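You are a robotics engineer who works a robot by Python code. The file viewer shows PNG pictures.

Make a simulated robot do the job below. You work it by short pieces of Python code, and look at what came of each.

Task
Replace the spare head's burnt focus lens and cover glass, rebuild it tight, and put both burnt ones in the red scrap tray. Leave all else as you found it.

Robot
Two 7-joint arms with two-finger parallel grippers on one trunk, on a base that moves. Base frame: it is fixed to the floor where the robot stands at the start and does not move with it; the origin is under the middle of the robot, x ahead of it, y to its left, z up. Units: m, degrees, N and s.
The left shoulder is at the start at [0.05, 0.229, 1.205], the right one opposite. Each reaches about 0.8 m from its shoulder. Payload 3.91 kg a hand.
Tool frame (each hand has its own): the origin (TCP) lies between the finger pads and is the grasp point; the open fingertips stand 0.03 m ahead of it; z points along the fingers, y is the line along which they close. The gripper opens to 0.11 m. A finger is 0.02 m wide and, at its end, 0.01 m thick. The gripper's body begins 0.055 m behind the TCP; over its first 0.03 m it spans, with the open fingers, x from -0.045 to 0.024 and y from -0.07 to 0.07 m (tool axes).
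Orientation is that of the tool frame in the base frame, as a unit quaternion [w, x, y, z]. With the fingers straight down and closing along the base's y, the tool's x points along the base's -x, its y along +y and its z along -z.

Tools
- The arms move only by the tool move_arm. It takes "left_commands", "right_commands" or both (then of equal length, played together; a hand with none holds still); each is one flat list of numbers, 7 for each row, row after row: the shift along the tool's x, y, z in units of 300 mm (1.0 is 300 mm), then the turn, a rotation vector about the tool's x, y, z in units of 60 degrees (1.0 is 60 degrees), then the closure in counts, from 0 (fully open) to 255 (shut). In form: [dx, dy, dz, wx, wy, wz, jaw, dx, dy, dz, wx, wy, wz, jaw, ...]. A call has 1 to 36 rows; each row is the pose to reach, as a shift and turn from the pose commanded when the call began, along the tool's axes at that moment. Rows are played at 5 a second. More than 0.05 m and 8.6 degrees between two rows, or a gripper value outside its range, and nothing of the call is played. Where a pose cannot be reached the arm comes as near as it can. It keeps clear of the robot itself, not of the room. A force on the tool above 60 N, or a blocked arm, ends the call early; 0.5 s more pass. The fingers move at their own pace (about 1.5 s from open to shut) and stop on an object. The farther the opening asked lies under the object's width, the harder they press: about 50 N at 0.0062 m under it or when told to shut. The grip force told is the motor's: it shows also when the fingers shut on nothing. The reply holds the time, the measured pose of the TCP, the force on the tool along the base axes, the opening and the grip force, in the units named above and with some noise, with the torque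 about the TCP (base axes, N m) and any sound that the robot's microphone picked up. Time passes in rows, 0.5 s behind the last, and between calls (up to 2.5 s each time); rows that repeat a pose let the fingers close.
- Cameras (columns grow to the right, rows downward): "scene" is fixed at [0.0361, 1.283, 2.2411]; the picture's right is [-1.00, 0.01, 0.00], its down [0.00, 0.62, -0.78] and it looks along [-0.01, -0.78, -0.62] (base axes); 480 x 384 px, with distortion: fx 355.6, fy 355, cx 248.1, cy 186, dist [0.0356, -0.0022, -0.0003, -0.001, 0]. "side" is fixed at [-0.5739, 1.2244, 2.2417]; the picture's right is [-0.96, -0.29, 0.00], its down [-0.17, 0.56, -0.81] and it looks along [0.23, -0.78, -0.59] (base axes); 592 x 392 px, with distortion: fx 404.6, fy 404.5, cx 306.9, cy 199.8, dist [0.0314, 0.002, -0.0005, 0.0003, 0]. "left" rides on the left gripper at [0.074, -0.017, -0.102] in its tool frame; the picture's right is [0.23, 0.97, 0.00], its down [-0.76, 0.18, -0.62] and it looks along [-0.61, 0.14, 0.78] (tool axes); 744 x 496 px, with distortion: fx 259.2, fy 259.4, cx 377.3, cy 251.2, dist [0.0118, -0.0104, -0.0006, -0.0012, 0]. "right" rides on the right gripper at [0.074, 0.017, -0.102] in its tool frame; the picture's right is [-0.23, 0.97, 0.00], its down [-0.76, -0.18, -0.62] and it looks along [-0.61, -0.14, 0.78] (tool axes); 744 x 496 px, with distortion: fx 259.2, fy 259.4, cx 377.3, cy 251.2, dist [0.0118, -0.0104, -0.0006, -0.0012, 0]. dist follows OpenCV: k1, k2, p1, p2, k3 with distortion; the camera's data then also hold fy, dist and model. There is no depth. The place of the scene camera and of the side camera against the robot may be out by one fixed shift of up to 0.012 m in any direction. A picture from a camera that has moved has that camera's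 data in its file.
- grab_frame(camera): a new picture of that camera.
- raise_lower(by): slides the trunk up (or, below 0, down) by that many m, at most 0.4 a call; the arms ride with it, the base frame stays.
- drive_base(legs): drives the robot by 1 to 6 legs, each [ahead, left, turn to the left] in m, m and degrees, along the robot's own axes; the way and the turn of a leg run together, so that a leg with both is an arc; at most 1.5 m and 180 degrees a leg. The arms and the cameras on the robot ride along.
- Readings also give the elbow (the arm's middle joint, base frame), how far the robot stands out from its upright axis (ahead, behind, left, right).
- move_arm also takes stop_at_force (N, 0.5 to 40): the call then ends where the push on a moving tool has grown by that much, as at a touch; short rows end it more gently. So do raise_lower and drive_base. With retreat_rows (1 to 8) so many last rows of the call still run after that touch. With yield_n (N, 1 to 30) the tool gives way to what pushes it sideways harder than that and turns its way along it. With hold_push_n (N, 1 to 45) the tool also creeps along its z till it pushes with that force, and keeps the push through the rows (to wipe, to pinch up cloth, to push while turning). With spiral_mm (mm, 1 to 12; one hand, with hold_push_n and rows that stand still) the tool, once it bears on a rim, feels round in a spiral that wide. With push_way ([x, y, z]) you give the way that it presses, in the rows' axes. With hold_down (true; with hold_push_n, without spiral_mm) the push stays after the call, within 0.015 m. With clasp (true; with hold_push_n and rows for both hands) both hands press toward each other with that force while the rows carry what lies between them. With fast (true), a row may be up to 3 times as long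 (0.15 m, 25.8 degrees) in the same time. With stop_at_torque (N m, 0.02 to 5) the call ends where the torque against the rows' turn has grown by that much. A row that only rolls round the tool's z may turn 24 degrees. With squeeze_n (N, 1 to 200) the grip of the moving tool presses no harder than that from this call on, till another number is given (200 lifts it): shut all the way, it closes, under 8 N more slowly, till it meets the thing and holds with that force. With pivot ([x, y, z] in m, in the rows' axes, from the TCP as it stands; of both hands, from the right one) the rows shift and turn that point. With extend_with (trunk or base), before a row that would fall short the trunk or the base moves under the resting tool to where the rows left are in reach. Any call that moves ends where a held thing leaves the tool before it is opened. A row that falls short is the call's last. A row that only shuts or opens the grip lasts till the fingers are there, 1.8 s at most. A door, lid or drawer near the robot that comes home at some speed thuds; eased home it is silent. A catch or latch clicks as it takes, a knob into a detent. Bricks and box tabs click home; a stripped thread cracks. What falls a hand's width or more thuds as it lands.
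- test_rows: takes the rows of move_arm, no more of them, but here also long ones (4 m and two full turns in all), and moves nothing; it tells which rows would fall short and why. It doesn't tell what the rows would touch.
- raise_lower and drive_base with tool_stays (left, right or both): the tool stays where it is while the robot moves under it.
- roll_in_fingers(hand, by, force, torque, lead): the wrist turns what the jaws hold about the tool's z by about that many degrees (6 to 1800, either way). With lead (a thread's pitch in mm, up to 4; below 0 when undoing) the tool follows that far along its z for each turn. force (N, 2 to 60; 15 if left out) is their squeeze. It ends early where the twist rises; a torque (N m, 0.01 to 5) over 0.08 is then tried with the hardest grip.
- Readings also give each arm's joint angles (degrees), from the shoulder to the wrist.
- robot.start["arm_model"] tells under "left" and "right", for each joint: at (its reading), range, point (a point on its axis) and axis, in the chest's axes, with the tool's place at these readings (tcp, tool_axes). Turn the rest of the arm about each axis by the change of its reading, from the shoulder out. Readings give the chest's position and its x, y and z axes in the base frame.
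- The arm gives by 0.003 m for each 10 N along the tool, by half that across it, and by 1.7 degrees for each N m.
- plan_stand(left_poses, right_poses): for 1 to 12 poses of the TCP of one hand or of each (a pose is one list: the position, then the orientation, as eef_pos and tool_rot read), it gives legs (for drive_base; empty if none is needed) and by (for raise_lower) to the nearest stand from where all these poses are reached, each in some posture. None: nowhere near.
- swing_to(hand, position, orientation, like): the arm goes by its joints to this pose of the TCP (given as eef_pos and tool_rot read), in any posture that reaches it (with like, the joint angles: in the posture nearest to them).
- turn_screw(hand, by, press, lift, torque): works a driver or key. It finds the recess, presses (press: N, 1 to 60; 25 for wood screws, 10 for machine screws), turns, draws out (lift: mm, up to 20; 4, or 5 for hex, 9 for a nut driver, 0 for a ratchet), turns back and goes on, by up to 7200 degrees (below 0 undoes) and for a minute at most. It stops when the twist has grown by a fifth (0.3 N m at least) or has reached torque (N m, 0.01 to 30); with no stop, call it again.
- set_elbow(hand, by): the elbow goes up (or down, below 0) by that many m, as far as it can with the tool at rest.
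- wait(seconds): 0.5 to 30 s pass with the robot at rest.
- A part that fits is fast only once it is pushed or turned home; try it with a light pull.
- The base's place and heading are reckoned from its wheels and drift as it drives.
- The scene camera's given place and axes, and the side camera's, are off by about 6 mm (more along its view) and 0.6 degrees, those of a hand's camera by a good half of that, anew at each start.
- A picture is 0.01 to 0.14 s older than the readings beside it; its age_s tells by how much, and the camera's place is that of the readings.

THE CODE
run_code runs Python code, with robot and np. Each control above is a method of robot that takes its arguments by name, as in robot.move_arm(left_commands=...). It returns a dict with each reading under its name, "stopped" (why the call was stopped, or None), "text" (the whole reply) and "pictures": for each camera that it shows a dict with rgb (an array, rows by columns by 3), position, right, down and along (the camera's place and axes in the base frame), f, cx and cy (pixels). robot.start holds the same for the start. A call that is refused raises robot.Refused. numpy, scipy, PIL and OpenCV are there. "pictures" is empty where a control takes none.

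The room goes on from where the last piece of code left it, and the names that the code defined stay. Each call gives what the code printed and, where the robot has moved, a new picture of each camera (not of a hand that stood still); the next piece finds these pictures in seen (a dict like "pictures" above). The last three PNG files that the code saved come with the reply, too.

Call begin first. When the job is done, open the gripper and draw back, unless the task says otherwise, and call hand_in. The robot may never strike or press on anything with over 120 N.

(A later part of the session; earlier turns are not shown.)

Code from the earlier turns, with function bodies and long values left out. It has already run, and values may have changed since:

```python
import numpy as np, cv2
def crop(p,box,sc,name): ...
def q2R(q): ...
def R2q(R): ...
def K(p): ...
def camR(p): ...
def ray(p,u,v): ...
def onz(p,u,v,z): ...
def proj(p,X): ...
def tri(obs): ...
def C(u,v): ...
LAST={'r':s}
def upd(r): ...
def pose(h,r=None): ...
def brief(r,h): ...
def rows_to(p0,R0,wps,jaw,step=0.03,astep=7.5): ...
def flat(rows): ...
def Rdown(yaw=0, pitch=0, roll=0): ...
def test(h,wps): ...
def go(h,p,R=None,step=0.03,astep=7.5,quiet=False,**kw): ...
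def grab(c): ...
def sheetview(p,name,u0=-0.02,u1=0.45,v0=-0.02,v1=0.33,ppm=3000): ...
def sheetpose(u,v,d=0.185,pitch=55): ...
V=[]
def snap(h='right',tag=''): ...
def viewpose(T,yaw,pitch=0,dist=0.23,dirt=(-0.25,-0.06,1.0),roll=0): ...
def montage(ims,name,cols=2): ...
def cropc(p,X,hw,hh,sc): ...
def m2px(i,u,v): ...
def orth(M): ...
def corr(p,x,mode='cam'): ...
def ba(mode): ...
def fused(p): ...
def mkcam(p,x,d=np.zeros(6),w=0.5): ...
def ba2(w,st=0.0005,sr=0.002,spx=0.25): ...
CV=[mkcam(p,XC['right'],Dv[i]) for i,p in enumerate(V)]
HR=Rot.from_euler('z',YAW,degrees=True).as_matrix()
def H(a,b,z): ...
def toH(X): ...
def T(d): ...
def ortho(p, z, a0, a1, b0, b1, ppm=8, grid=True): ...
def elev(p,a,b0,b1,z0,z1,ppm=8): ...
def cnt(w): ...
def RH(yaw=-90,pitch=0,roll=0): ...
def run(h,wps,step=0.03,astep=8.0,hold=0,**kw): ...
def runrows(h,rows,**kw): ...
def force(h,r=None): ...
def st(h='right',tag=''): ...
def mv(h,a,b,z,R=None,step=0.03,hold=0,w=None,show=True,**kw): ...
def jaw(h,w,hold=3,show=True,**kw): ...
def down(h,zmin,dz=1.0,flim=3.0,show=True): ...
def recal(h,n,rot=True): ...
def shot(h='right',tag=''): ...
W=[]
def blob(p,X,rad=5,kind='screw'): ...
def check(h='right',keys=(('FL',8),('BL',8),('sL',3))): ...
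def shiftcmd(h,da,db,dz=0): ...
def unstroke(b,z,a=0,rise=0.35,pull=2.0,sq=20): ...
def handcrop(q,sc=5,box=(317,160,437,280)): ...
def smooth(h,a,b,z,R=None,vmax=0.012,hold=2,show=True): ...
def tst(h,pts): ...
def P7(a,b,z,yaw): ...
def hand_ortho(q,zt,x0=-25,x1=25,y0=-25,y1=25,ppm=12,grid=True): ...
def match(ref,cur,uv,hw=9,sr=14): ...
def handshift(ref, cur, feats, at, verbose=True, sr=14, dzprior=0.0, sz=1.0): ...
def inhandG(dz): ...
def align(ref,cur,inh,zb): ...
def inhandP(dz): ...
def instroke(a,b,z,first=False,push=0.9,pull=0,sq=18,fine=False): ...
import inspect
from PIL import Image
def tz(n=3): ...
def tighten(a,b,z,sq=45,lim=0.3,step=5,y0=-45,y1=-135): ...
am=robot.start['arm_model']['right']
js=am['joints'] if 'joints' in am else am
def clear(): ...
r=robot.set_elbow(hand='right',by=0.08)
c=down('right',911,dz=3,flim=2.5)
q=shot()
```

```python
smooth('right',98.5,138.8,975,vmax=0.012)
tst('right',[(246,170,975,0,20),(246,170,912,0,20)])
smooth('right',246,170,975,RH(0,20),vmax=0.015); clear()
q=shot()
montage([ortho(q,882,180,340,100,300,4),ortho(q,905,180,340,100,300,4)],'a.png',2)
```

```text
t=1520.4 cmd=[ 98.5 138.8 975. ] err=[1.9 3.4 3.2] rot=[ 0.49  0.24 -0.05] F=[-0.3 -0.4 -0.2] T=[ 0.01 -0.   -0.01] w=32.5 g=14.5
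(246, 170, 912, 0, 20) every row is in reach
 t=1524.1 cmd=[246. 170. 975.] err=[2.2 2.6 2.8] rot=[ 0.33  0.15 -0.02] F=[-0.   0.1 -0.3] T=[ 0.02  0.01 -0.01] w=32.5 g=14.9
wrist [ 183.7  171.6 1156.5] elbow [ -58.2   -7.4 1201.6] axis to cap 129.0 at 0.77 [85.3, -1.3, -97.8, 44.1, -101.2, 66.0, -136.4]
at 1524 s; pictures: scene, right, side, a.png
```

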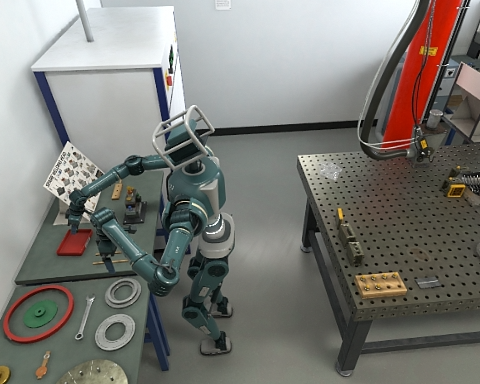

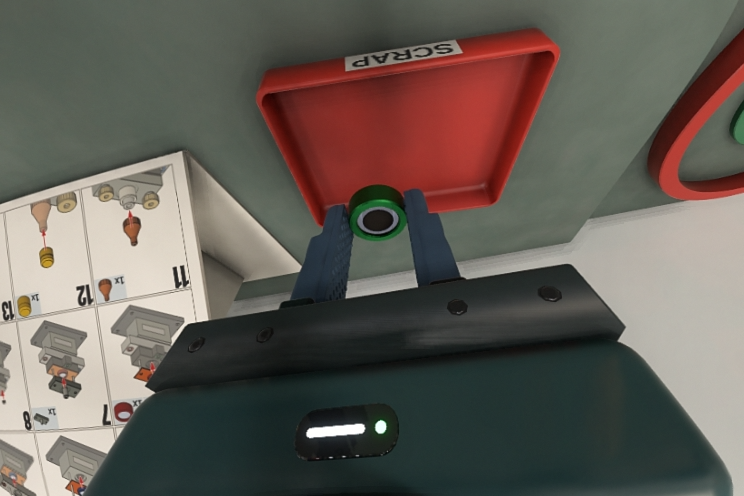

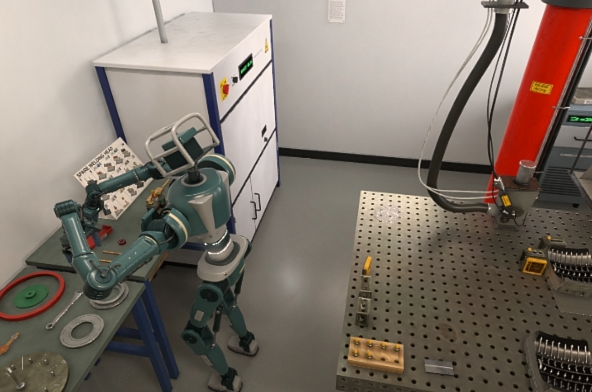

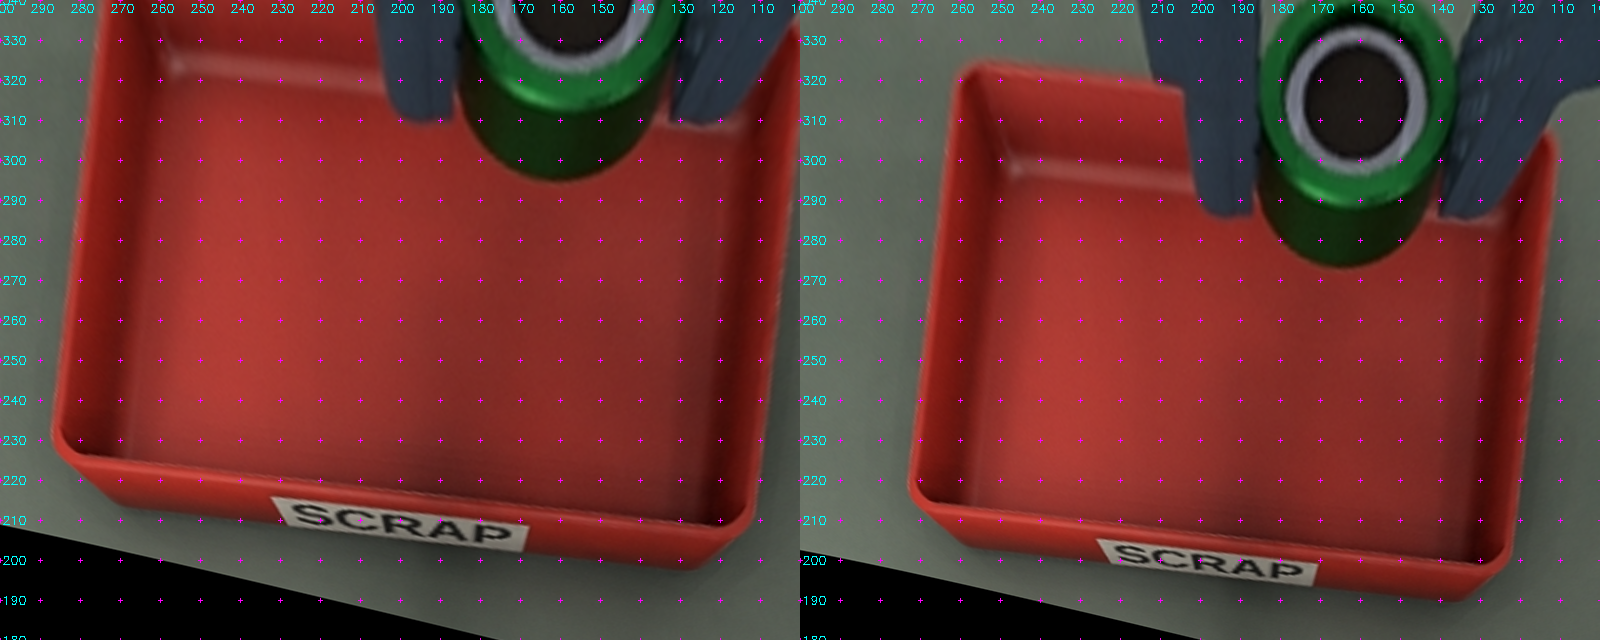

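```python
smooth('right',246,168,924,vmax=0.008); clear()
c=down('right',910,dz=1.5,flim=1.5); print(c); clear()
q=shot(); Image.fromarray(q['rgb'][120:320,250:500]).resize((750,600),Image.LANCZOS).save('a.png')
```

```text
t=1526.8 cmd=[246. 168. 924.] err=[2.3 4.3 1.5] rot=[0.51 0.01 0.25] F=[ 0.1  0.3 -0. ] T=[0.02 0.01 0.  ] w=32.5 g=14.8
wrist [ 183.4  170.4 1104. ] elbow [ -61.3   10.4 1177.4] axis to cap 105.0 at 0.76 [80.1, -3.5, -99.5, 38.8, -102.7, 61.1, -137.9]
 t=1527.7 cmd=[246.  168.  922.5] err=[1.7 5.2 2.8] rot=[0.51 0.01 0.25] F=[ 0.   0.3 -0.3] T=[-0.02 -0.03  0.  ] w=32.5 g=15.2
 t=1528.6 cmd=[246. 168. 921.] err=[2.3 4.2 4. ] rot=[0.51 0.01 0.25] F=[ 0.  -0.1 -0.3] T=[ 0.02 -0.    0.01] w=32.5 g=15.2
 t=1529.5 cmd=[246.  168.  919.5] err=[2.7 3.5 3.8] rot=[0.51 0.01 0.25] F=[-0.3 -0.1 -0.3] T=[-0.01  0.    0.  ] w=32.5 g=14.7
 t=1530.6 cmd=[246. 168. 918.] err=[2.4 4.1 3.6] rot=[0.51 0.01 0.25] F=[ 0.1  0.1 -0.3] T=[ 0.04 -0.04  0.02] w=32.5 g=14.6
 t=1531.5 cmd=[246.  168.  916.5] err=[2.5 4.4 2.9] rot=[0.4  0.13 0.23] F=[-0.6  0.2 -0.5] T=[ 0.04 -0.01 -0.03] w=32.5 g=15.2
 t=1532.4 cmd=[246. 168. 915.] err=[1.4 3.2 2.9] rot=[0.39 0.02 0.23] F=[ 0.3 -0.3  0.5] T=[-0.03  0.01 -0.01] w=32.5 g=14.6
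 t=1533.3 cmd=[246.  168.  913.5] err=[1.5 3.2 3.9] rot=[0.39 0.02 0.23] F=[0.6 0.  2.9] T=[ 0.01 -0.    0.01] w=32.5 g=14.9
True
wrist [ 182.6  169.8 1096. ] elbow [ -62.7   12.4 1168.3] axis to cap 98.0 at 0.77 [79.2, -4.1, -99.6, 37.5, -102.8, 60.2, -138.4]
at 1533 s; pictures: scene, right, side, a.png
```

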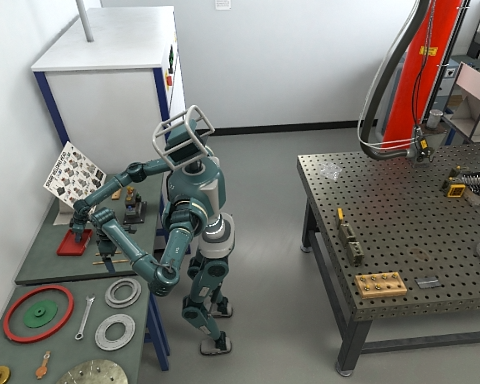

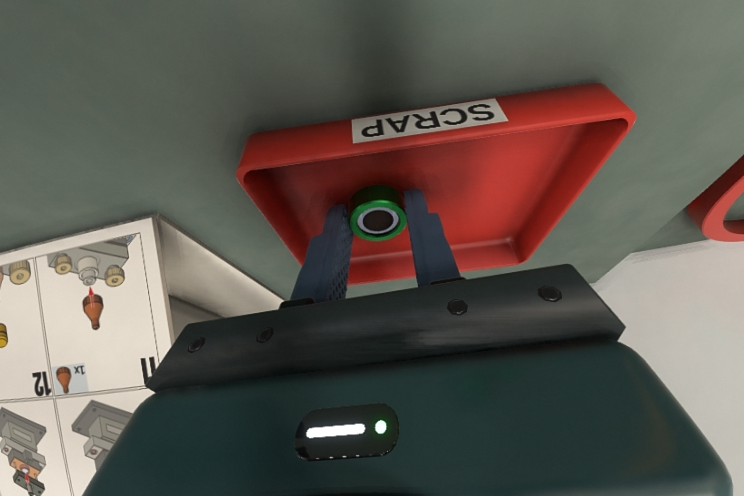

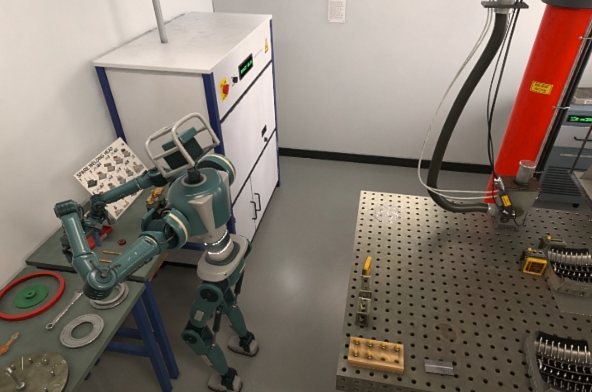

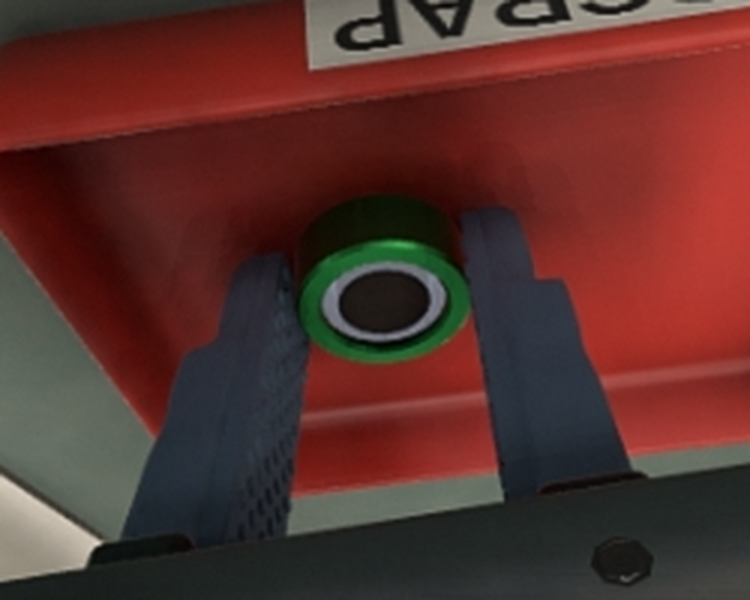

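```python
jaw('right',43,hold=3)
smooth('right',244,168,985,vmax=0.012)
q=shot(); Image.fromarray(q['rgb']).save('b.png')
jaw('right',46,hold=1,show=False)
smooth('right',90,202,985,RH(0,15),vmax=0.02); clear()
smooth('right',89.5,202,940,vmax=0.012); clear()
q=shot()
ortho(q,891,60,140,160,250,8).save('a.png')
```

```text
jaw t=1534.5 cmd=[246.  168.  913.5] err=[2.7 3.4 2.9] rot=[0.39 0.02 0.23] F=[-0.2 -0.1  1. ] T=[-0.01 -0.01 -0.01] w=43.0 g=0.0
 t=1537.0 cmd=[244. 168. 985.] err=[2.2 2.7 2.3] rot=[0.39 0.02 0.23] F=[ 0.8 -0.2 -0.3] T=[ 0.03 -0.03  0.  ] w=43.0 g=0.1
 t=1540.7 cmd=[ 90. 202. 985.] err=[2.4 3.9 2.9] rot=[0.3  0.02 0.38] F=[-0.1  0.4  0.3] T=[-0.01 -0.02  0.01] w=46.0 g=0.1
wrist [  43.3  204.6 1171.4] elbow [ -65.2  -71.4 1226.9] axis to cap 145.0 at 0.61 [90.0, 11.4, -100.4, 89.8, -104.7, 75.1, -104.5]
 t=1542.4 cmd=[ 89.5 202.  940. ] err=[2.7 3.4 4. ] rot=[0.3  0.02 0.38] F=[-0.1  0.2  0.1] T=[-0.01  0.02  0.04] w=46.0 g=0.1
wrist [  43.1  204.1 1127.5] elbow [ -63.7  -66.  1202.4] axis to cap 115.0 at 0.61 [85.8, 10.4, -103.4, 87.6, -108.6, 71.3, -103.6]
at 1542 s; pictures: scene, right, side, b.png, a.png
```

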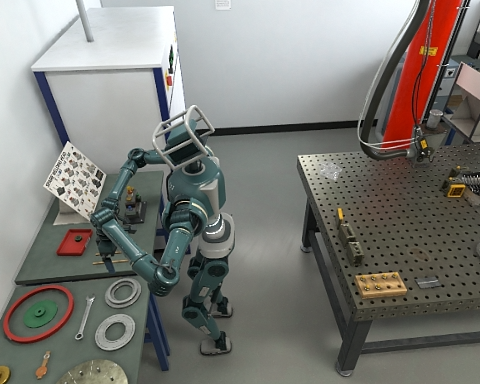

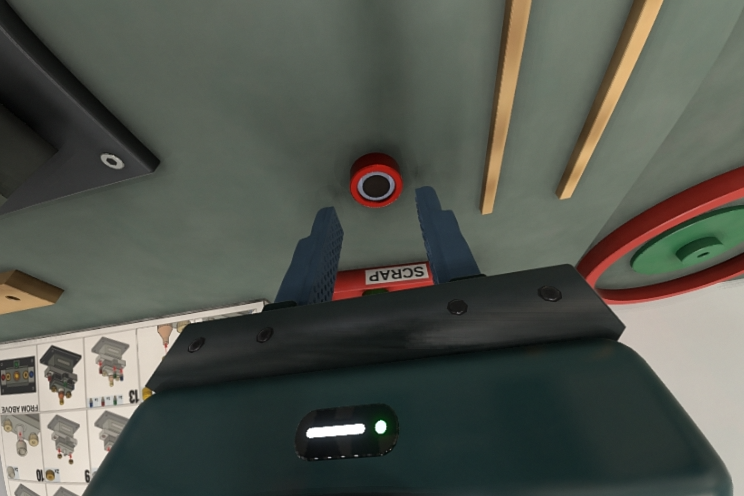

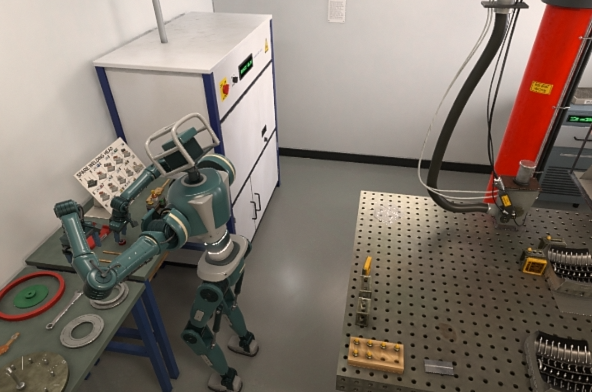

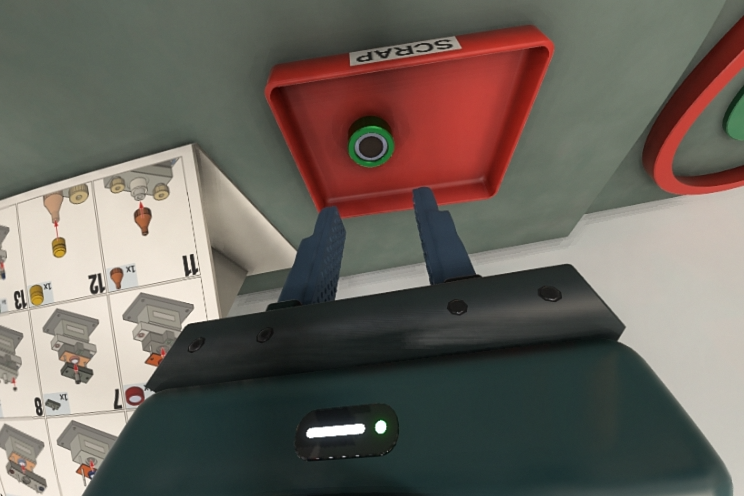

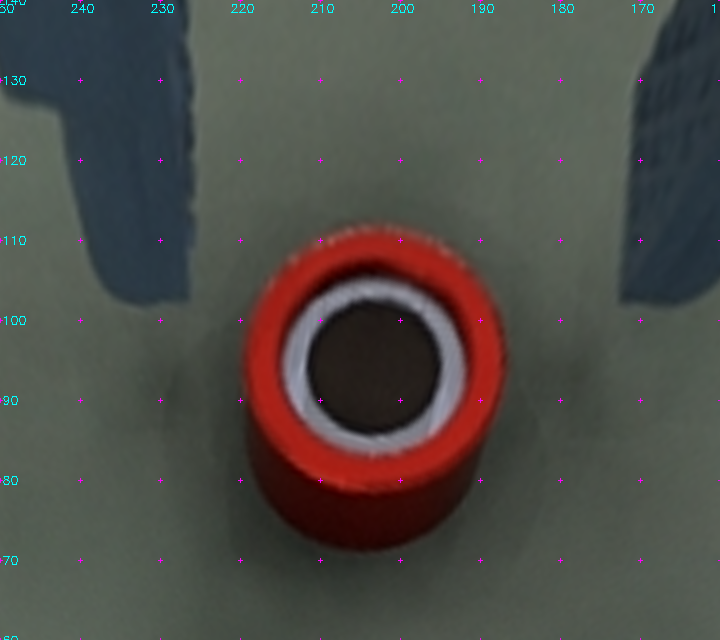

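```python
smooth('right',88.7,203,920,vmax=0.008)
c=down('right',911,dz=3,flim=2.5); print(c); clear()
jaw('right',0,hold=4,squeeze_n=18)
smooth('right',88.7,203,925,vmax=0.006)
q=shot(); Image.fromarray(q['rgb'][120:320,250:500]).resize((750,600),Image.LANCZOS).save('b.png')
tst('right',[(88.7,203,975,0,15),(244,220,975,0,21),(244,220,911,0,21)])
```

```text
t=1543.7 cmd=[ 88.7 203.  920. ] err=[2.2 3.7 2.8] rot=[0.43 0.02 0.29] F=[ 0.2  0.3 -0.1] T=[ 0.01 -0.02 -0.01] w=46.0 g=0.0
 t=1544.6 cmd=[ 88.7 203.  917. ] err=[1.9 4.  4.7] rot=[0.32 0.02 0.27] F=[-0.3  0.1 -0.3] T=[-0.03 -0.01  0.01] w=46.0 g=0.2
 t=1545.5 cmd=[ 88.7 203.  914. ] err=[3.2 3.6 4.4] rot=[0.32 0.02 0.27] F=[ 0.  -0.2 -0.4] T=[ 0.03 -0.01  0.  ] w=46.0 g=0.0
 t=1546.4 cmd=[ 88.7 203.  911. ] err=[3.5 3.4 3.1] rot=[0.32 0.02 0.27] F=[-0.1  0.  -0. ] T=[-0.01 -0.02 -0.01] w=46.0 g=0.0
False
wrist [  43.1  205.2 1097.6] elbow [ -64.9  -61.3 1187.5] axis to cap 98.0 at 0.62 [83.0, 9.5, -105.2, 85.5, -111.1, 68.8, -103.2]
jaw t=1548.6 cmd=[ 88.7 203.  911. ] err=[3.4 3.4 3.1] rot=[0.32 0.02 0.27] F=[-0.1 -0.1  0.1] T=[-0.02 -0.01 -0.02] w=32.9 g=14.5
 t=1549.9 cmd=[ 88.7 203.  925. ] err=[2.2 4.8 3.9] rot=[0.32 0.02 0.27] F=[ 0.3 -0.2 -0.3] T=[ 0.01 -0.   -0.05] w=32.9 g=15.2
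(244, 220, 911, 0, 21) every row is in reach
at 1550 s; pictures: scene, right, side, b.png
```

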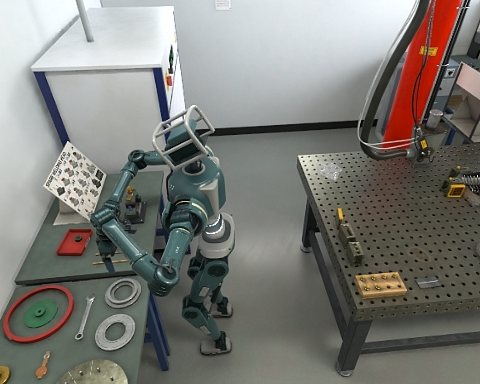

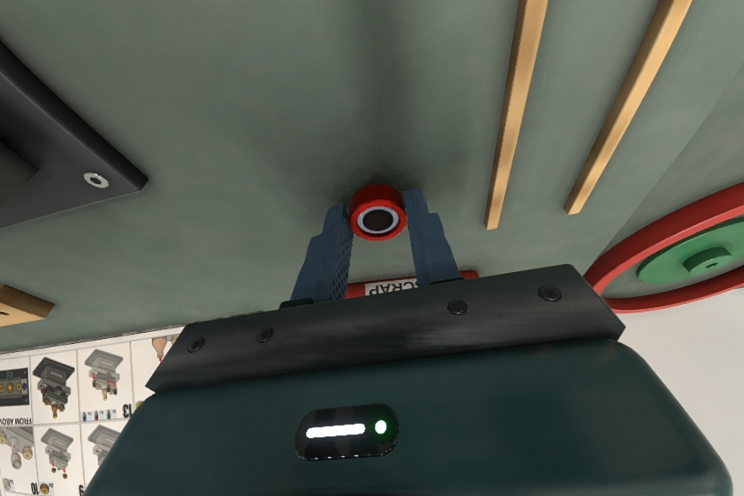

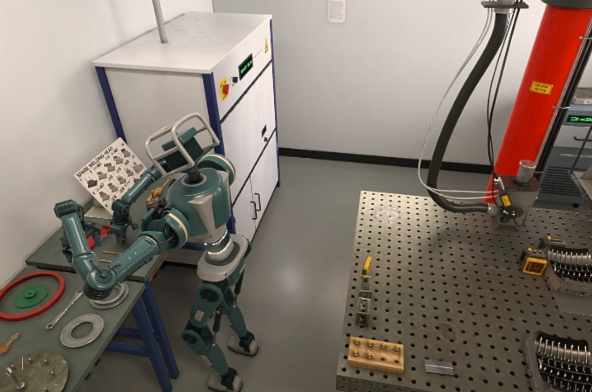

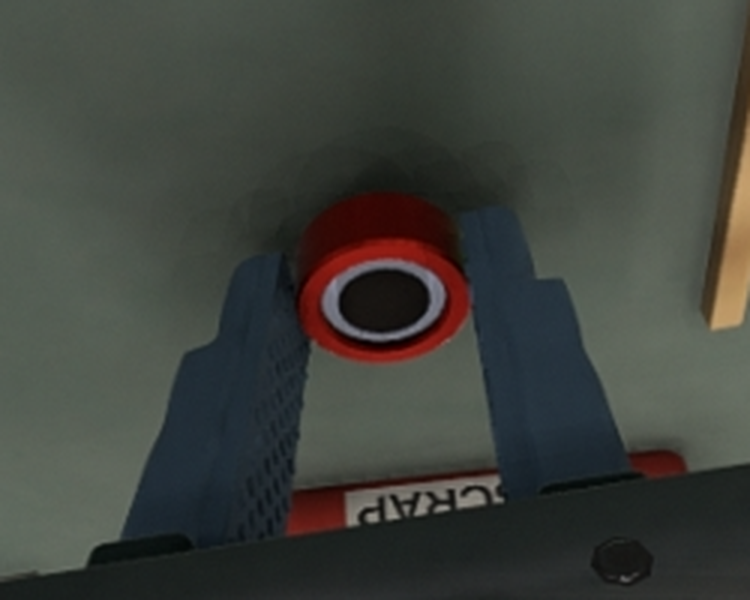

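```python
smooth('right',88.7,203,975,vmax=0.012)
smooth('right',244,220,975,RH(0,21),vmax=0.015); clear()
smooth('right',244,220,940,vmax=0.008); clear()
q=shot(); ortho(q,893,180,340,100,300,4).save('a.png')
```

```text
t=1552.1 cmd=[ 88.7 203.  975. ] err=[1.2 2.3 4.7] rot=[0.32 0.02 0.27] F=[-0.1  0.2 -0.1] T=[-0.04  0.01 -0.02] w=32.9 g=14.9
 t=1556.0 cmd=[244. 220. 975.] err=[2.7 3.4 3.3] rot=[0.23 0.1  0.21] F=[ 0.4 -0.1 -0.2] T=[-0.04 -0.01  0.02] w=32.9 g=14.9
wrist [ 178.9  222.5 1155.8] elbow [ -59.2   51.2 1200.7] axis to cap 150.0 at 0.87 [84.7, -10.3, -98.0, 35.7, -101.7, 66.0, -135.6]
 t=1558.0 cmd=[244. 220. 940.] err=[2.1 4.1 4.4] rot=[0.14 0.11 0.07] F=[-0.4  0.2 -0.4] T=[ 0.03 -0.02  0.  ] w=32.9 g=14.5
wrist [ 178.4  223.6 1121.9] elbow [ -67.2   57.  1178.6] axis to cap 135.0 at 0.85 [81.0, -12.3, -99.1, 31.1, -102.6, 62.6, -137.0]
at 1558 s; pictures: scene, right, side, a.png
```

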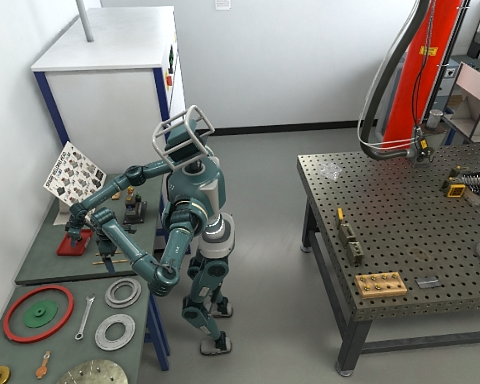

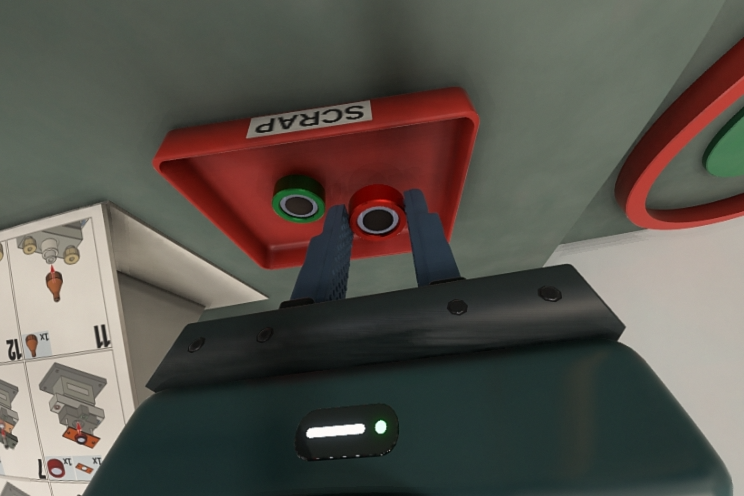

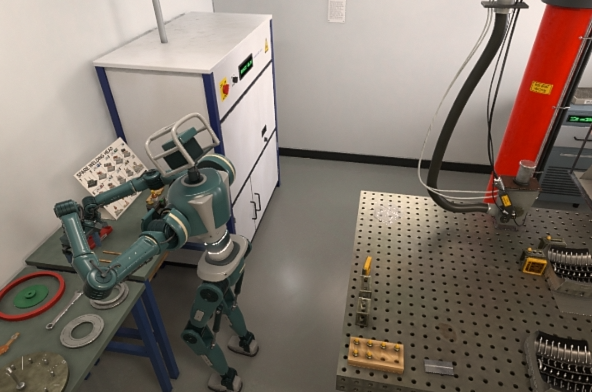

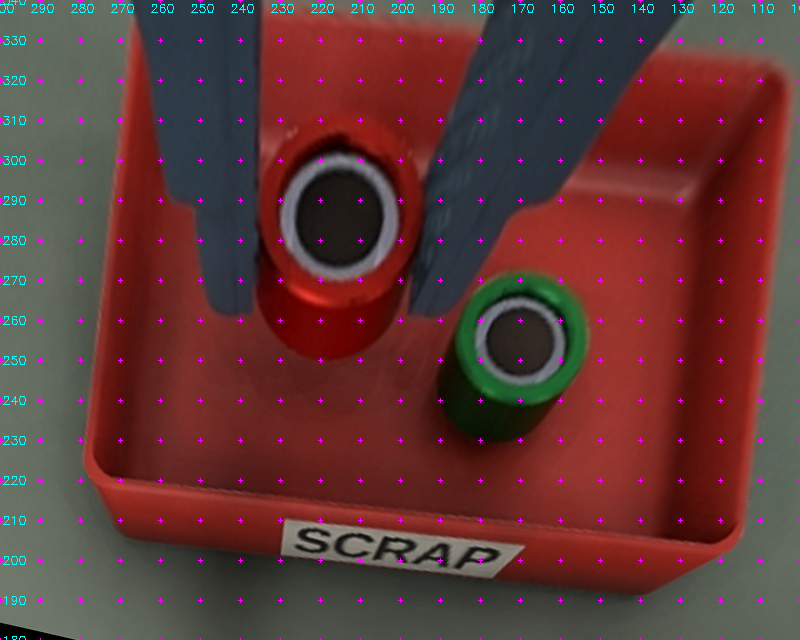

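```python
smooth('right',244,221,921,vmax=0.006)
c=down('right',910,dz=1.5,flim=1.5); print(c); clear()
if c:
    jaw('right',41,hold=3)
    smooth('right',242,221,990,vmax=0.012)
    q=shot(); Image.fromarray(q['rgb']).resize((1488,992),Image.LANCZOS).save('a.png')
```

```text
t=1559.7 cmd=[244. 221. 921.] err=[2.2 2.6 3.7] rot=[0.23 0.1  0.21] F=[ 0.1 -0.  -0.5] T=[ 0.02  0.01 -0.01] w=32.9 g=14.5
 t=1560.6 cmd=[244.  221.  919.5] err=[2.1 3.3 3.8] rot=[0.23 0.1  0.21] F=[ 0.2 -0.1 -0.1] T=[-0.02  0.02 -0.02] w=32.9 g=14.9
 t=1561.5 cmd=[244. 221. 918.] err=[1.8 3.6 4.5] rot=[0.23 0.1  0.21] F=[-0.1 -0.3 -0.4] T=[0.   0.   0.02] w=32.9 g=15.1
 t=1562.4 cmd=[244.  221.  916.5] err=[2.5 3.8 3. ] rot=[0.23 0.1  0.21] F=[-0.1  0.3 -0.4] T=[ 0.01  0.05 -0.03] w=32.9 g=14.7
 t=1563.3 cmd=[244. 221. 915.] err=[2.5 3.3 4.7] rot=[0.23 0.1  0.21] F=[ 0.3  0.3 -0.3] T=[-0.01 -0.01 -0.03] w=32.9 g=14.7
 t=1564.2 cmd=[244.  221.  913.5] err=[1.6 4.7 5. ] rot=[0.23 0.1  0.21] F=[ 0.3 -0.4  1.8] T=[-0.01 -0.01  0.  ] w=32.9 g=14.9
True
wrist [ 177.8  224.7 1096. ] elbow [ -70.7   71.6 1161.6] axis to cap 131.0 at 0.86 [77.9, -15.1, -99.6, 25.2, -102.8, 60.0, -139.4]
jaw t=1565.4 cmd=[244.  221.  913.5] err=[2.4 3.4 4.1] rot=[0.23 0.1  0.21] F=[-0.  -0.2  0.5] T=[ 0.01  0.02 -0.03] w=41.1 g=0.1
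 t=1568.1 cmd=[242. 221. 990.] err=[1.9 2.6 4.1] rot=[ 0.27 -0.01 -0.02] F=[ 0.3 -0.7  0.2] T=[ 0.05 -0.02  0.  ] w=41.1 g=0.1
at 1568 s; pictures: scene, right, side, a.png
```

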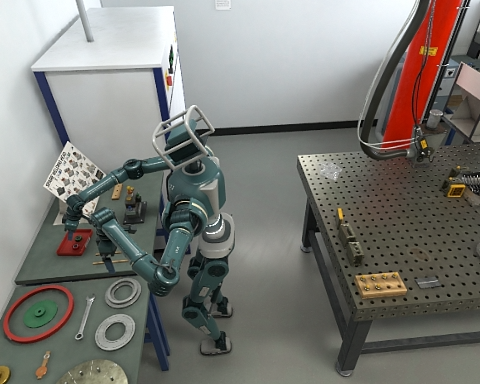

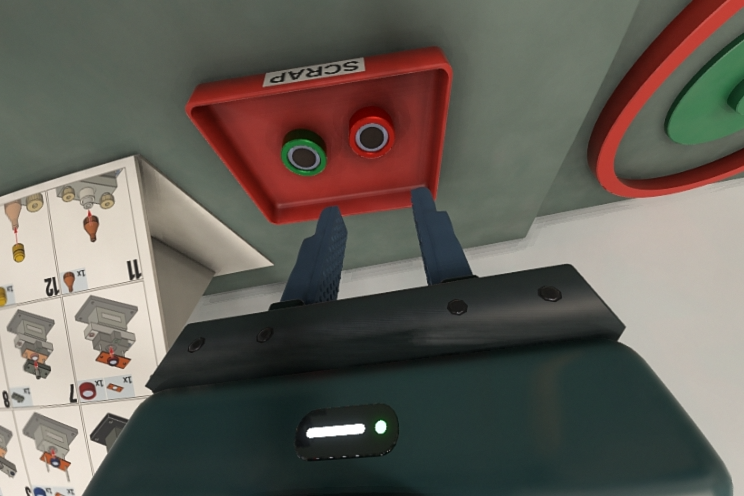

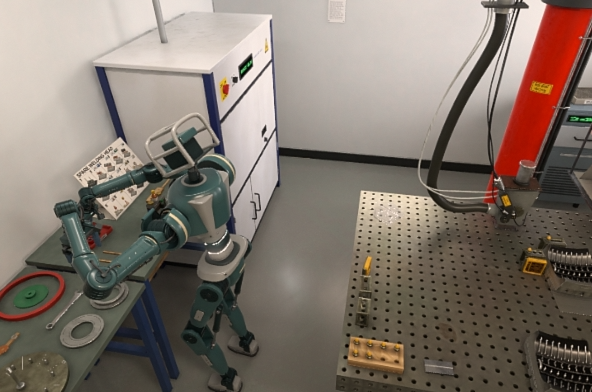

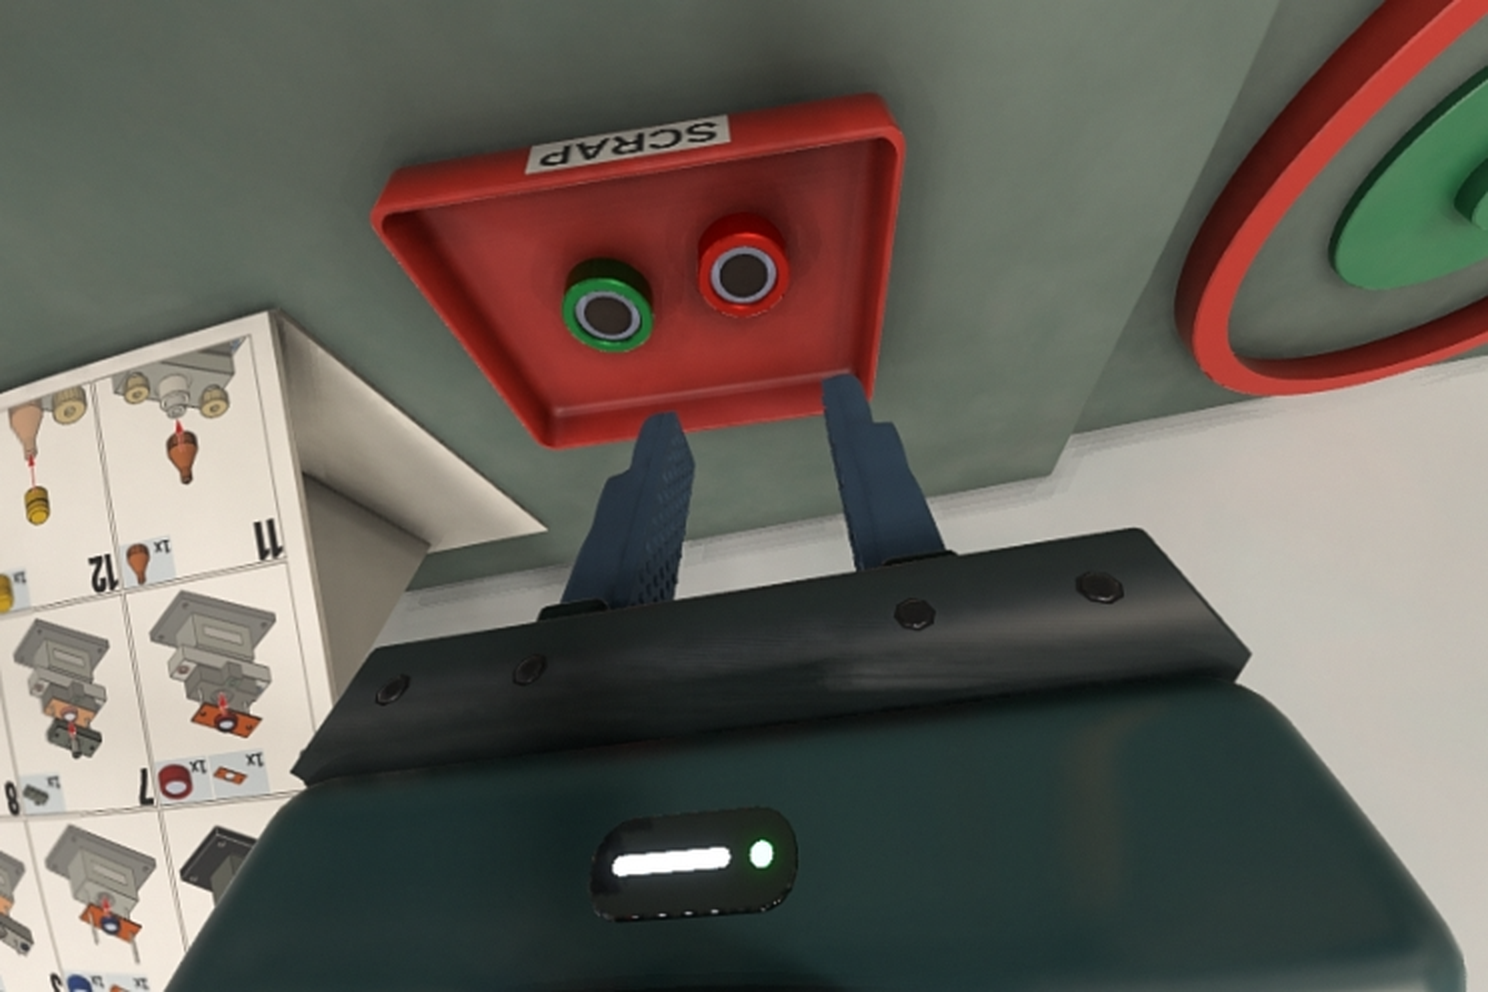

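```python
smooth('right',150,190,1135,RH(0,10),vmax=0.02); clear()
print(len(W))
for i,q in enumerate(W[:14]):
    p,R=q['cmd']; z=R[:,2]@HR; x=R[:,0]@HR
    print(i,q['h'],q.get('tag'),toH(p),z.round(2),x.round(2))
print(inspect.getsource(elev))
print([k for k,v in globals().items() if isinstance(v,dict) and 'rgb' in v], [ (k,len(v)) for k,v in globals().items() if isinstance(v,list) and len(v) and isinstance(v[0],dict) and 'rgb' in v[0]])
```

```text
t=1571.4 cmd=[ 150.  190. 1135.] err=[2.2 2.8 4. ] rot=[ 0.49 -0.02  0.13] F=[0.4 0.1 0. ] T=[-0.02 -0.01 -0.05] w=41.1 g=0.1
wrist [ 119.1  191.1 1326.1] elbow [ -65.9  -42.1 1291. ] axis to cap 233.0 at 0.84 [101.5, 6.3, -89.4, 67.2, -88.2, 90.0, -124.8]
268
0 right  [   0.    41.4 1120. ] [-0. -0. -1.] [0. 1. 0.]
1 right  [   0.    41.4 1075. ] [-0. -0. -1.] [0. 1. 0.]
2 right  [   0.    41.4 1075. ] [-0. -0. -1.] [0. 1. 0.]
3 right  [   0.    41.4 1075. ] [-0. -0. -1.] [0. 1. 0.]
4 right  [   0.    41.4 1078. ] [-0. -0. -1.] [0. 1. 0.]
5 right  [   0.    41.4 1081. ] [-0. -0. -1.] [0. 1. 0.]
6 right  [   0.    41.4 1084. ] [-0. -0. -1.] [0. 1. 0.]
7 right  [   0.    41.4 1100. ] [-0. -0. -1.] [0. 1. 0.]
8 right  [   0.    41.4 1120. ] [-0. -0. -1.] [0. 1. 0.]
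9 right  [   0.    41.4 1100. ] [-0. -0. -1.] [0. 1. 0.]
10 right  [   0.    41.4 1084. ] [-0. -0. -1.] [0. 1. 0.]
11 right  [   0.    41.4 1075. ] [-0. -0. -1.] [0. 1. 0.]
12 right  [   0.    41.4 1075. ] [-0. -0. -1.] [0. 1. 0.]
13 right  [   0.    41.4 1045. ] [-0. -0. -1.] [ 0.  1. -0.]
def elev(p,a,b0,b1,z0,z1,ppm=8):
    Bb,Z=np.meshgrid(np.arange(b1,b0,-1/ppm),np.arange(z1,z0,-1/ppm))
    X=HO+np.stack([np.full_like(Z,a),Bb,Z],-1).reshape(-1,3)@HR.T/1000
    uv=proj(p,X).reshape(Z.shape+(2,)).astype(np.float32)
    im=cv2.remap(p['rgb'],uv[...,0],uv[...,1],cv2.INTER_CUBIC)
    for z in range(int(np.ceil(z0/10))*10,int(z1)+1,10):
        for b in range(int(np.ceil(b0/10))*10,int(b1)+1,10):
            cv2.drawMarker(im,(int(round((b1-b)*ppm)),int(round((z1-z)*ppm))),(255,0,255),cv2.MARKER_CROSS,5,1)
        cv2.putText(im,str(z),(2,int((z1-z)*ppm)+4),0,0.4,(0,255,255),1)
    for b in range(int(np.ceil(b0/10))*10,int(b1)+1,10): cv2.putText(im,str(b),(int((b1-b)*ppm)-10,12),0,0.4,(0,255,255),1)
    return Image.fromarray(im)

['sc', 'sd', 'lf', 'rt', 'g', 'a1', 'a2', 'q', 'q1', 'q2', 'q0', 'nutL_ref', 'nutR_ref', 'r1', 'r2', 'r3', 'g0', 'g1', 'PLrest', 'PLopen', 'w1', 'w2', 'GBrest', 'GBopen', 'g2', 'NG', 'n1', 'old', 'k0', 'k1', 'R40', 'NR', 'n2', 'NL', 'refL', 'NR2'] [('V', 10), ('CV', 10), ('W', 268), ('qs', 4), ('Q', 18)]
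at 1571 s; pictures: scene, right, side
```

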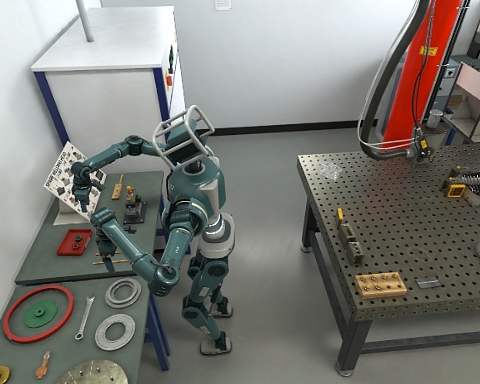

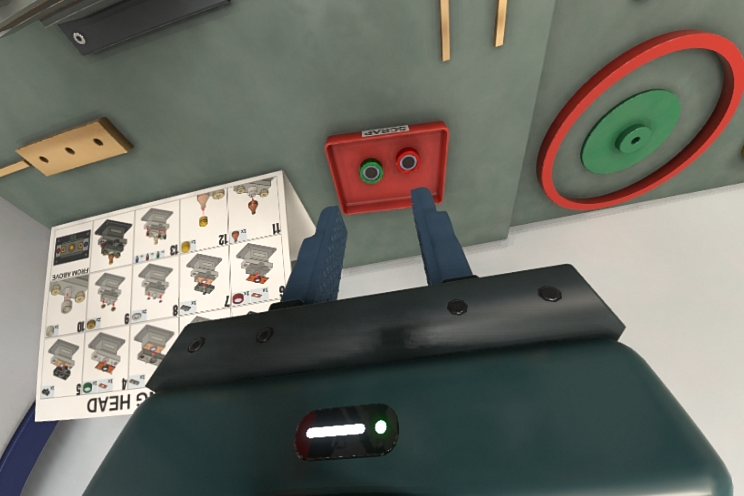

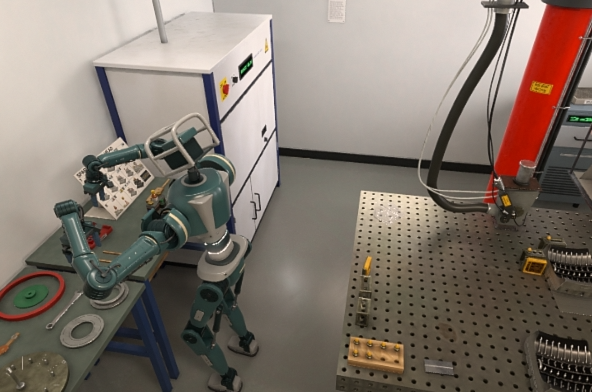

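```python
for nm,L in (('V',V),('CV',CV)):
    for i,q in enumerate(L):
        print(nm,i,q.get('h'),toH(q['tcp']) if 'tcp' in q else None,(q['R'][:,2]@HR).round(2),(q['R'][:,0]@HR).round(2),'cam',toH(np.array(q['position'])))
for nm in ['a1','a2']:
    q=globals()[nm]; print(nm,toH(np.array(q['position'])),list(q.keys()))
montage([Image.fromarray(q['rgb']).resize((496,330)) for q in V],'m.png',4)
```

```text
V 0 right [ -20.5  -19.6 1141.8] [-0.  0. -1.] [-1.   -0.01  0.  ] cam [ -93.2   -3.2 1244. ]
V 1 right [  11.    -4.  1130.1] [ 0.01  0.   -1.  ] [-0.87 -0.49 -0.01] cam [ -61.9  -26.3 1230.8]
V 2 right [   4.3  -24.6 1128.3] [-0.  0. -1.] [-0.75  0.66  0.  ] cam [ -38.1   35.8 1230.6]
V 3 right [  -7.9  -27.4 1131.9] [-0.01  0.   -1.  ] [-0.01  1.    0.  ] cam [   8.7   44.7 1233.8]
V 4 right [ -17.2  -21.8 1129.3] [ 0. -0. -1.] [0.7  0.72 0.  ] cam [  46.2   19.2 1231.5]
V 5 right [ -20.9   -8.8 1130.2] [ 0. -0. -1.] [1.   0.02 0.  ] cam [  53.5  -25.2 1232.4]
V 6 right [  -4.1  -12.3 1188.3] [-0. -0. -1.] [-0.02  1.   -0.  ] cam [  11.4   59.2 1290.4]
V 7 right [  -7.    71.5 1137.5] [ 0.01 -0.57 -0.82] [-0.01  0.82 -0.57] cam [   7.6  189.1 1180. ]
V 8 right [ -64.7   48.8 1135.3] [ 0.39 -0.41 -0.82] [-0.57  0.59 -0.57] cam [-135.2  146.7 1176.6]
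V 9 right [ -63.2  -14.6 1129.5] [ 0.5   0.01 -0.86] [-0.86 -0.01 -0.5 ] cam [-179.3    0.4 1179.8]
CV 0 right [ -20.5  -19.6 1141.8] [-0.  0. -1.] [-1.   -0.01  0.  ] cam [ -94.5   -3.3 1242.7]
CV 1 right [  11.    -4.  1130.1] [ 0.01  0.   -1.  ] [-0.87 -0.49 -0.01] cam [ -63.1  -25.3 1229.9]
CV 2 right [   4.3  -24.6 1128.3] [-0.  0. -1.] [-0.75  0.66  0.  ] cam [ -39.2   37.2 1229.5]
CV 3 right [  -7.9  -27.4 1131.9] [-0.01  0.   -1.  ] [-0.01  1.    0.  ] cam [   9.1   46.  1232.7]
CV 4 right [ -17.2  -21.8 1129.3] [ 0. -0. -1.] [0.7  0.72 0.  ] cam [  46.7   19.8 1230.8]
CV 5 right [ -20.9   -8.8 1130.2] [ 0. -0. -1.] [1.   0.02 0.  ] cam [  53.6  -25.1 1231.8]
CV 6 right [  -4.1  -12.3 1188.3] [-0. -0. -1.] [-0.02  1.   -0.  ] cam [  12.5   60.9 1289.4]
CV 7 right [  -7.    71.5 1137.5] [ 0.01 -0.57 -0.82] [-0.01  0.82 -0.57] cam [   8.7  189.8 1178.6]
CV 8 right [ -64.7   48.8 1135.3] [ 0.39 -0.41 -0.82] [-0.57  0.59 -0.57] cam [-134.3  146.6 1175.7]
CV 9 right [ -63.2  -14.6 1129.5] [ 0.5   0.01 -0.86] [-0.86 -0.01 -0.5 ] cam [-179.1    1.1 1179. ]
a1 [  17.4  115.6 1221.2] ['position', 'right', 'down', 'along', 'f', 'cx', 'cy', 'fy', 'dist', 'model', 'age_s', 'rgb', 'tcp', 'R', 'h', 'tag', 'cmd', 'raw']
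a2 [  17.4  115.6 1176.2] ['position', 'right', 'down', 'along', 'f', 'cx', 'cy', 'fy', 'dist', 'model', 'age_s', 'rgb', 'tcp', 'R', 'h', 'tag', 'cmd', 'raw']
at 1571 s; pictures: m.png
```

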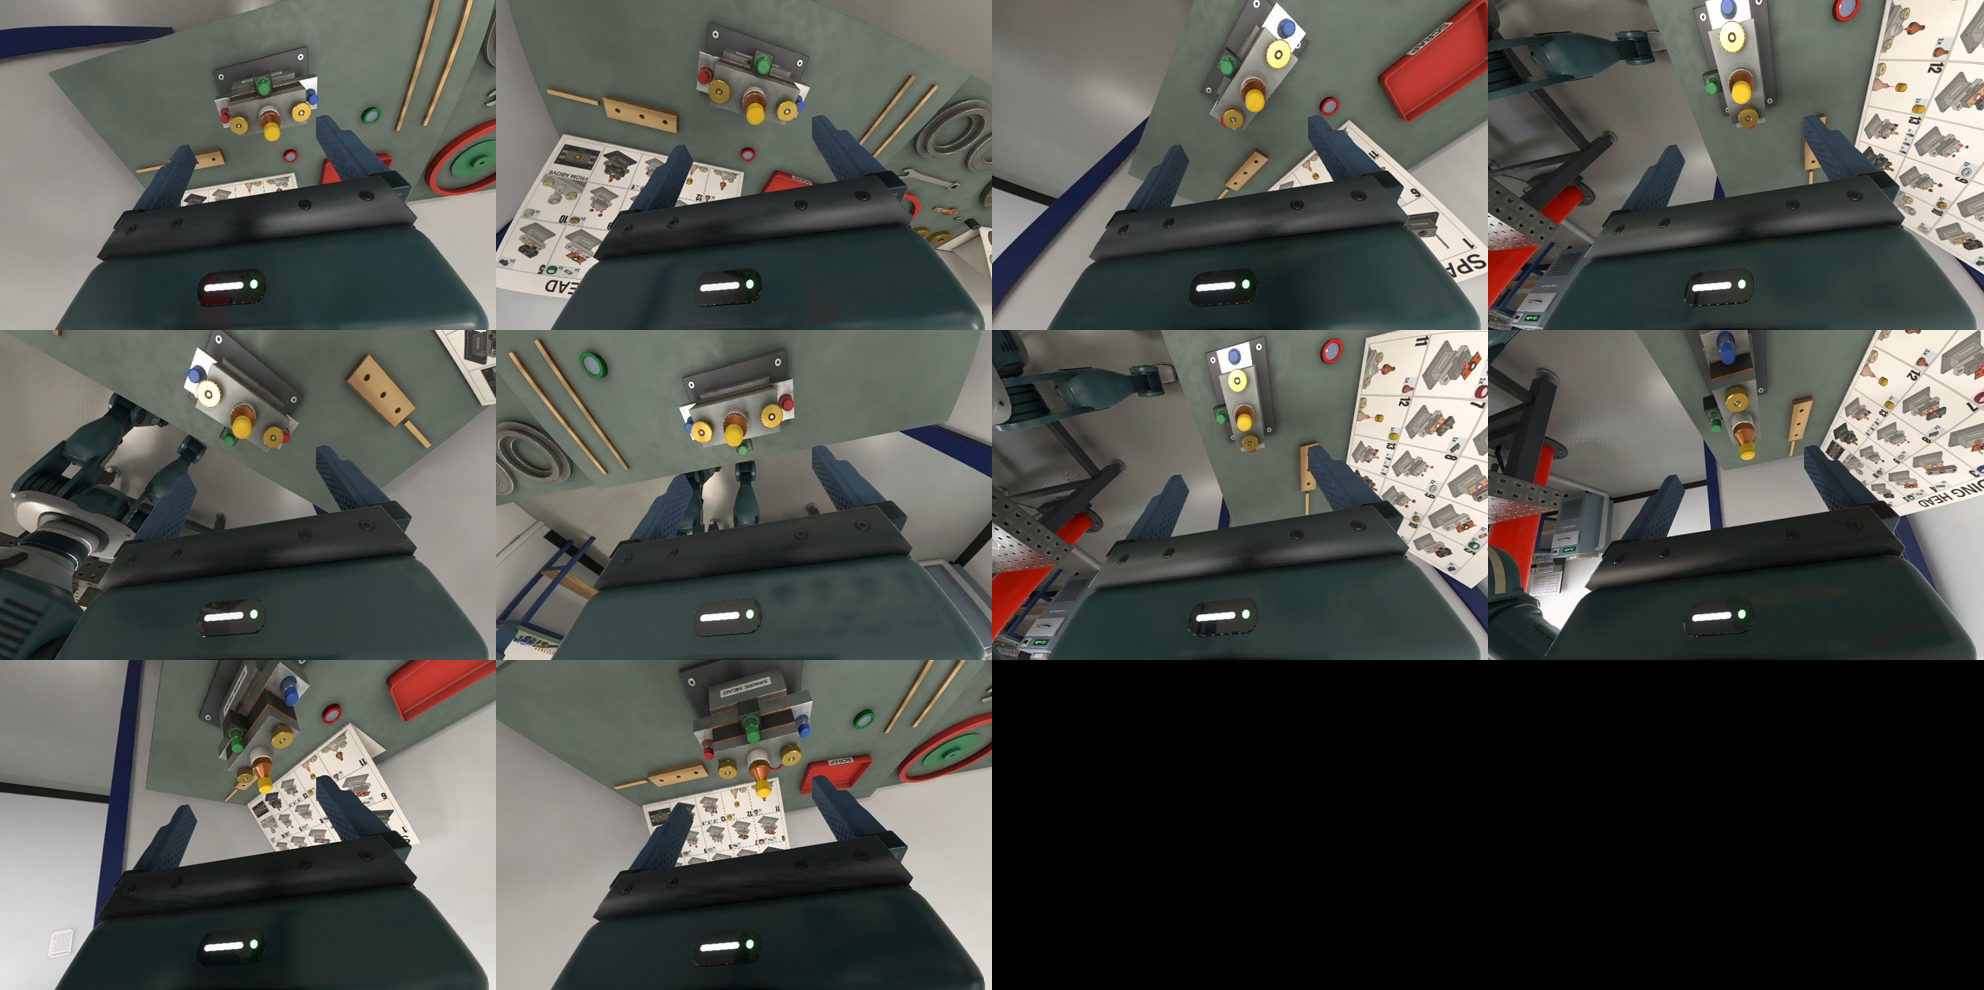

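```python
tst('right',[(-22.5,-22,1140,0,0),(-65.5,-17.3,1128,0,30)])
jaw('right',108,hold=2,squeeze_n=200)
smooth('right',-22.5,-22,1140,RH(0,0),vmax=0.02); clear()
f0=shot()
smooth('right',-65.5,-17.3,1128,RH(0,30),vmax=0.015); clear()
f9=shot()
def cr(q,box,s=4): 
    im=Image.fromarray(q['rgb']).crop(box).rotate(180); return im.resize((im.width*s,im.height*s),Image.LANCZOS)
montage([cr(V[0],(290,50,510,230)),cr(f0,(290,50,510,230))],'a.png',2)
montage([cr(V[9],(265,0,495,220)),cr(f9,(265,0,495,220))],'b.png',2)
```

```text
(-65.5, -17.3, 1128, 0, 30) every row is in reach
jaw t=1573.0 cmd=[ 150.  190. 1135.] err=[2.2 2.8 3.9] rot=[ 0.49 -0.02  0.13] F=[-0.1  0.  -0. ] T=[-0.02 -0.01 -0.01] w=107.8 g=0.1
 t=1577.9 cmd=[ -22.5  -22.  1140. ] err=[1.6 2.9 2.7] rot=[ 0.46 -0.02  0.18] F=[-0.2 -0.2 -0.6] T=[ 0.    0.01 -0.02] w=107.8 g=0.0
wrist [ -20.9  -20.6 1332.7] elbow [-197.7 -257.4 1276.9] axis to cap 267.0 at 0.07 [102.6, 54.0, -85.4, 115.1, -76.6, 99.8, -123.4]
RESYNC
t=1579.6 right p=[ 0.6008 -0.1913  1.1312] z=[ 0.474  0.061 -0.878] yaw=6.1 F=[-0.6, 0.2, 0.0] T=[-0.01, 0.01, 0.04] w=0.1078 g=0.1 stop=None
   >> right hand out of reach, approached as far as the arm can: row 7 (row 7: joint 4 at its end (1 is at the shoulder); short by 0.003 m and 1.0 degrees)
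   >> right joints allow a turn about the tool's z of: [280.0, -60.0]
 t=1579.6 cmd=[ -59.7  -15.1 1131.2] err=[0. 0. 0.] rot=[0. 0. 0.] F=[-0.6  0.3  0. ] T=[-0.01  0.01  0.04] w=107.8 g=0.1
Traceback (most recent call last):
  File "code112", line 5, in <module>
    smooth('right',-65.5,-17.3,1128,RH(0,30),vmax=0.015); clear()
    ~~~~~~^^^^^^^^^^^^^^^^^^^^^^^^^^^^^^^^^^^^^^^^^^^^^^
  File "code38", line 8, in smooth
    if r.get('bad'): raise RuntimeError('stopped')
                     ^^^^^^^^^^^^^^^^^^^^^^^^^^^^^
RuntimeError: stopped
at 1580 s; pictures: scene, right, side
```

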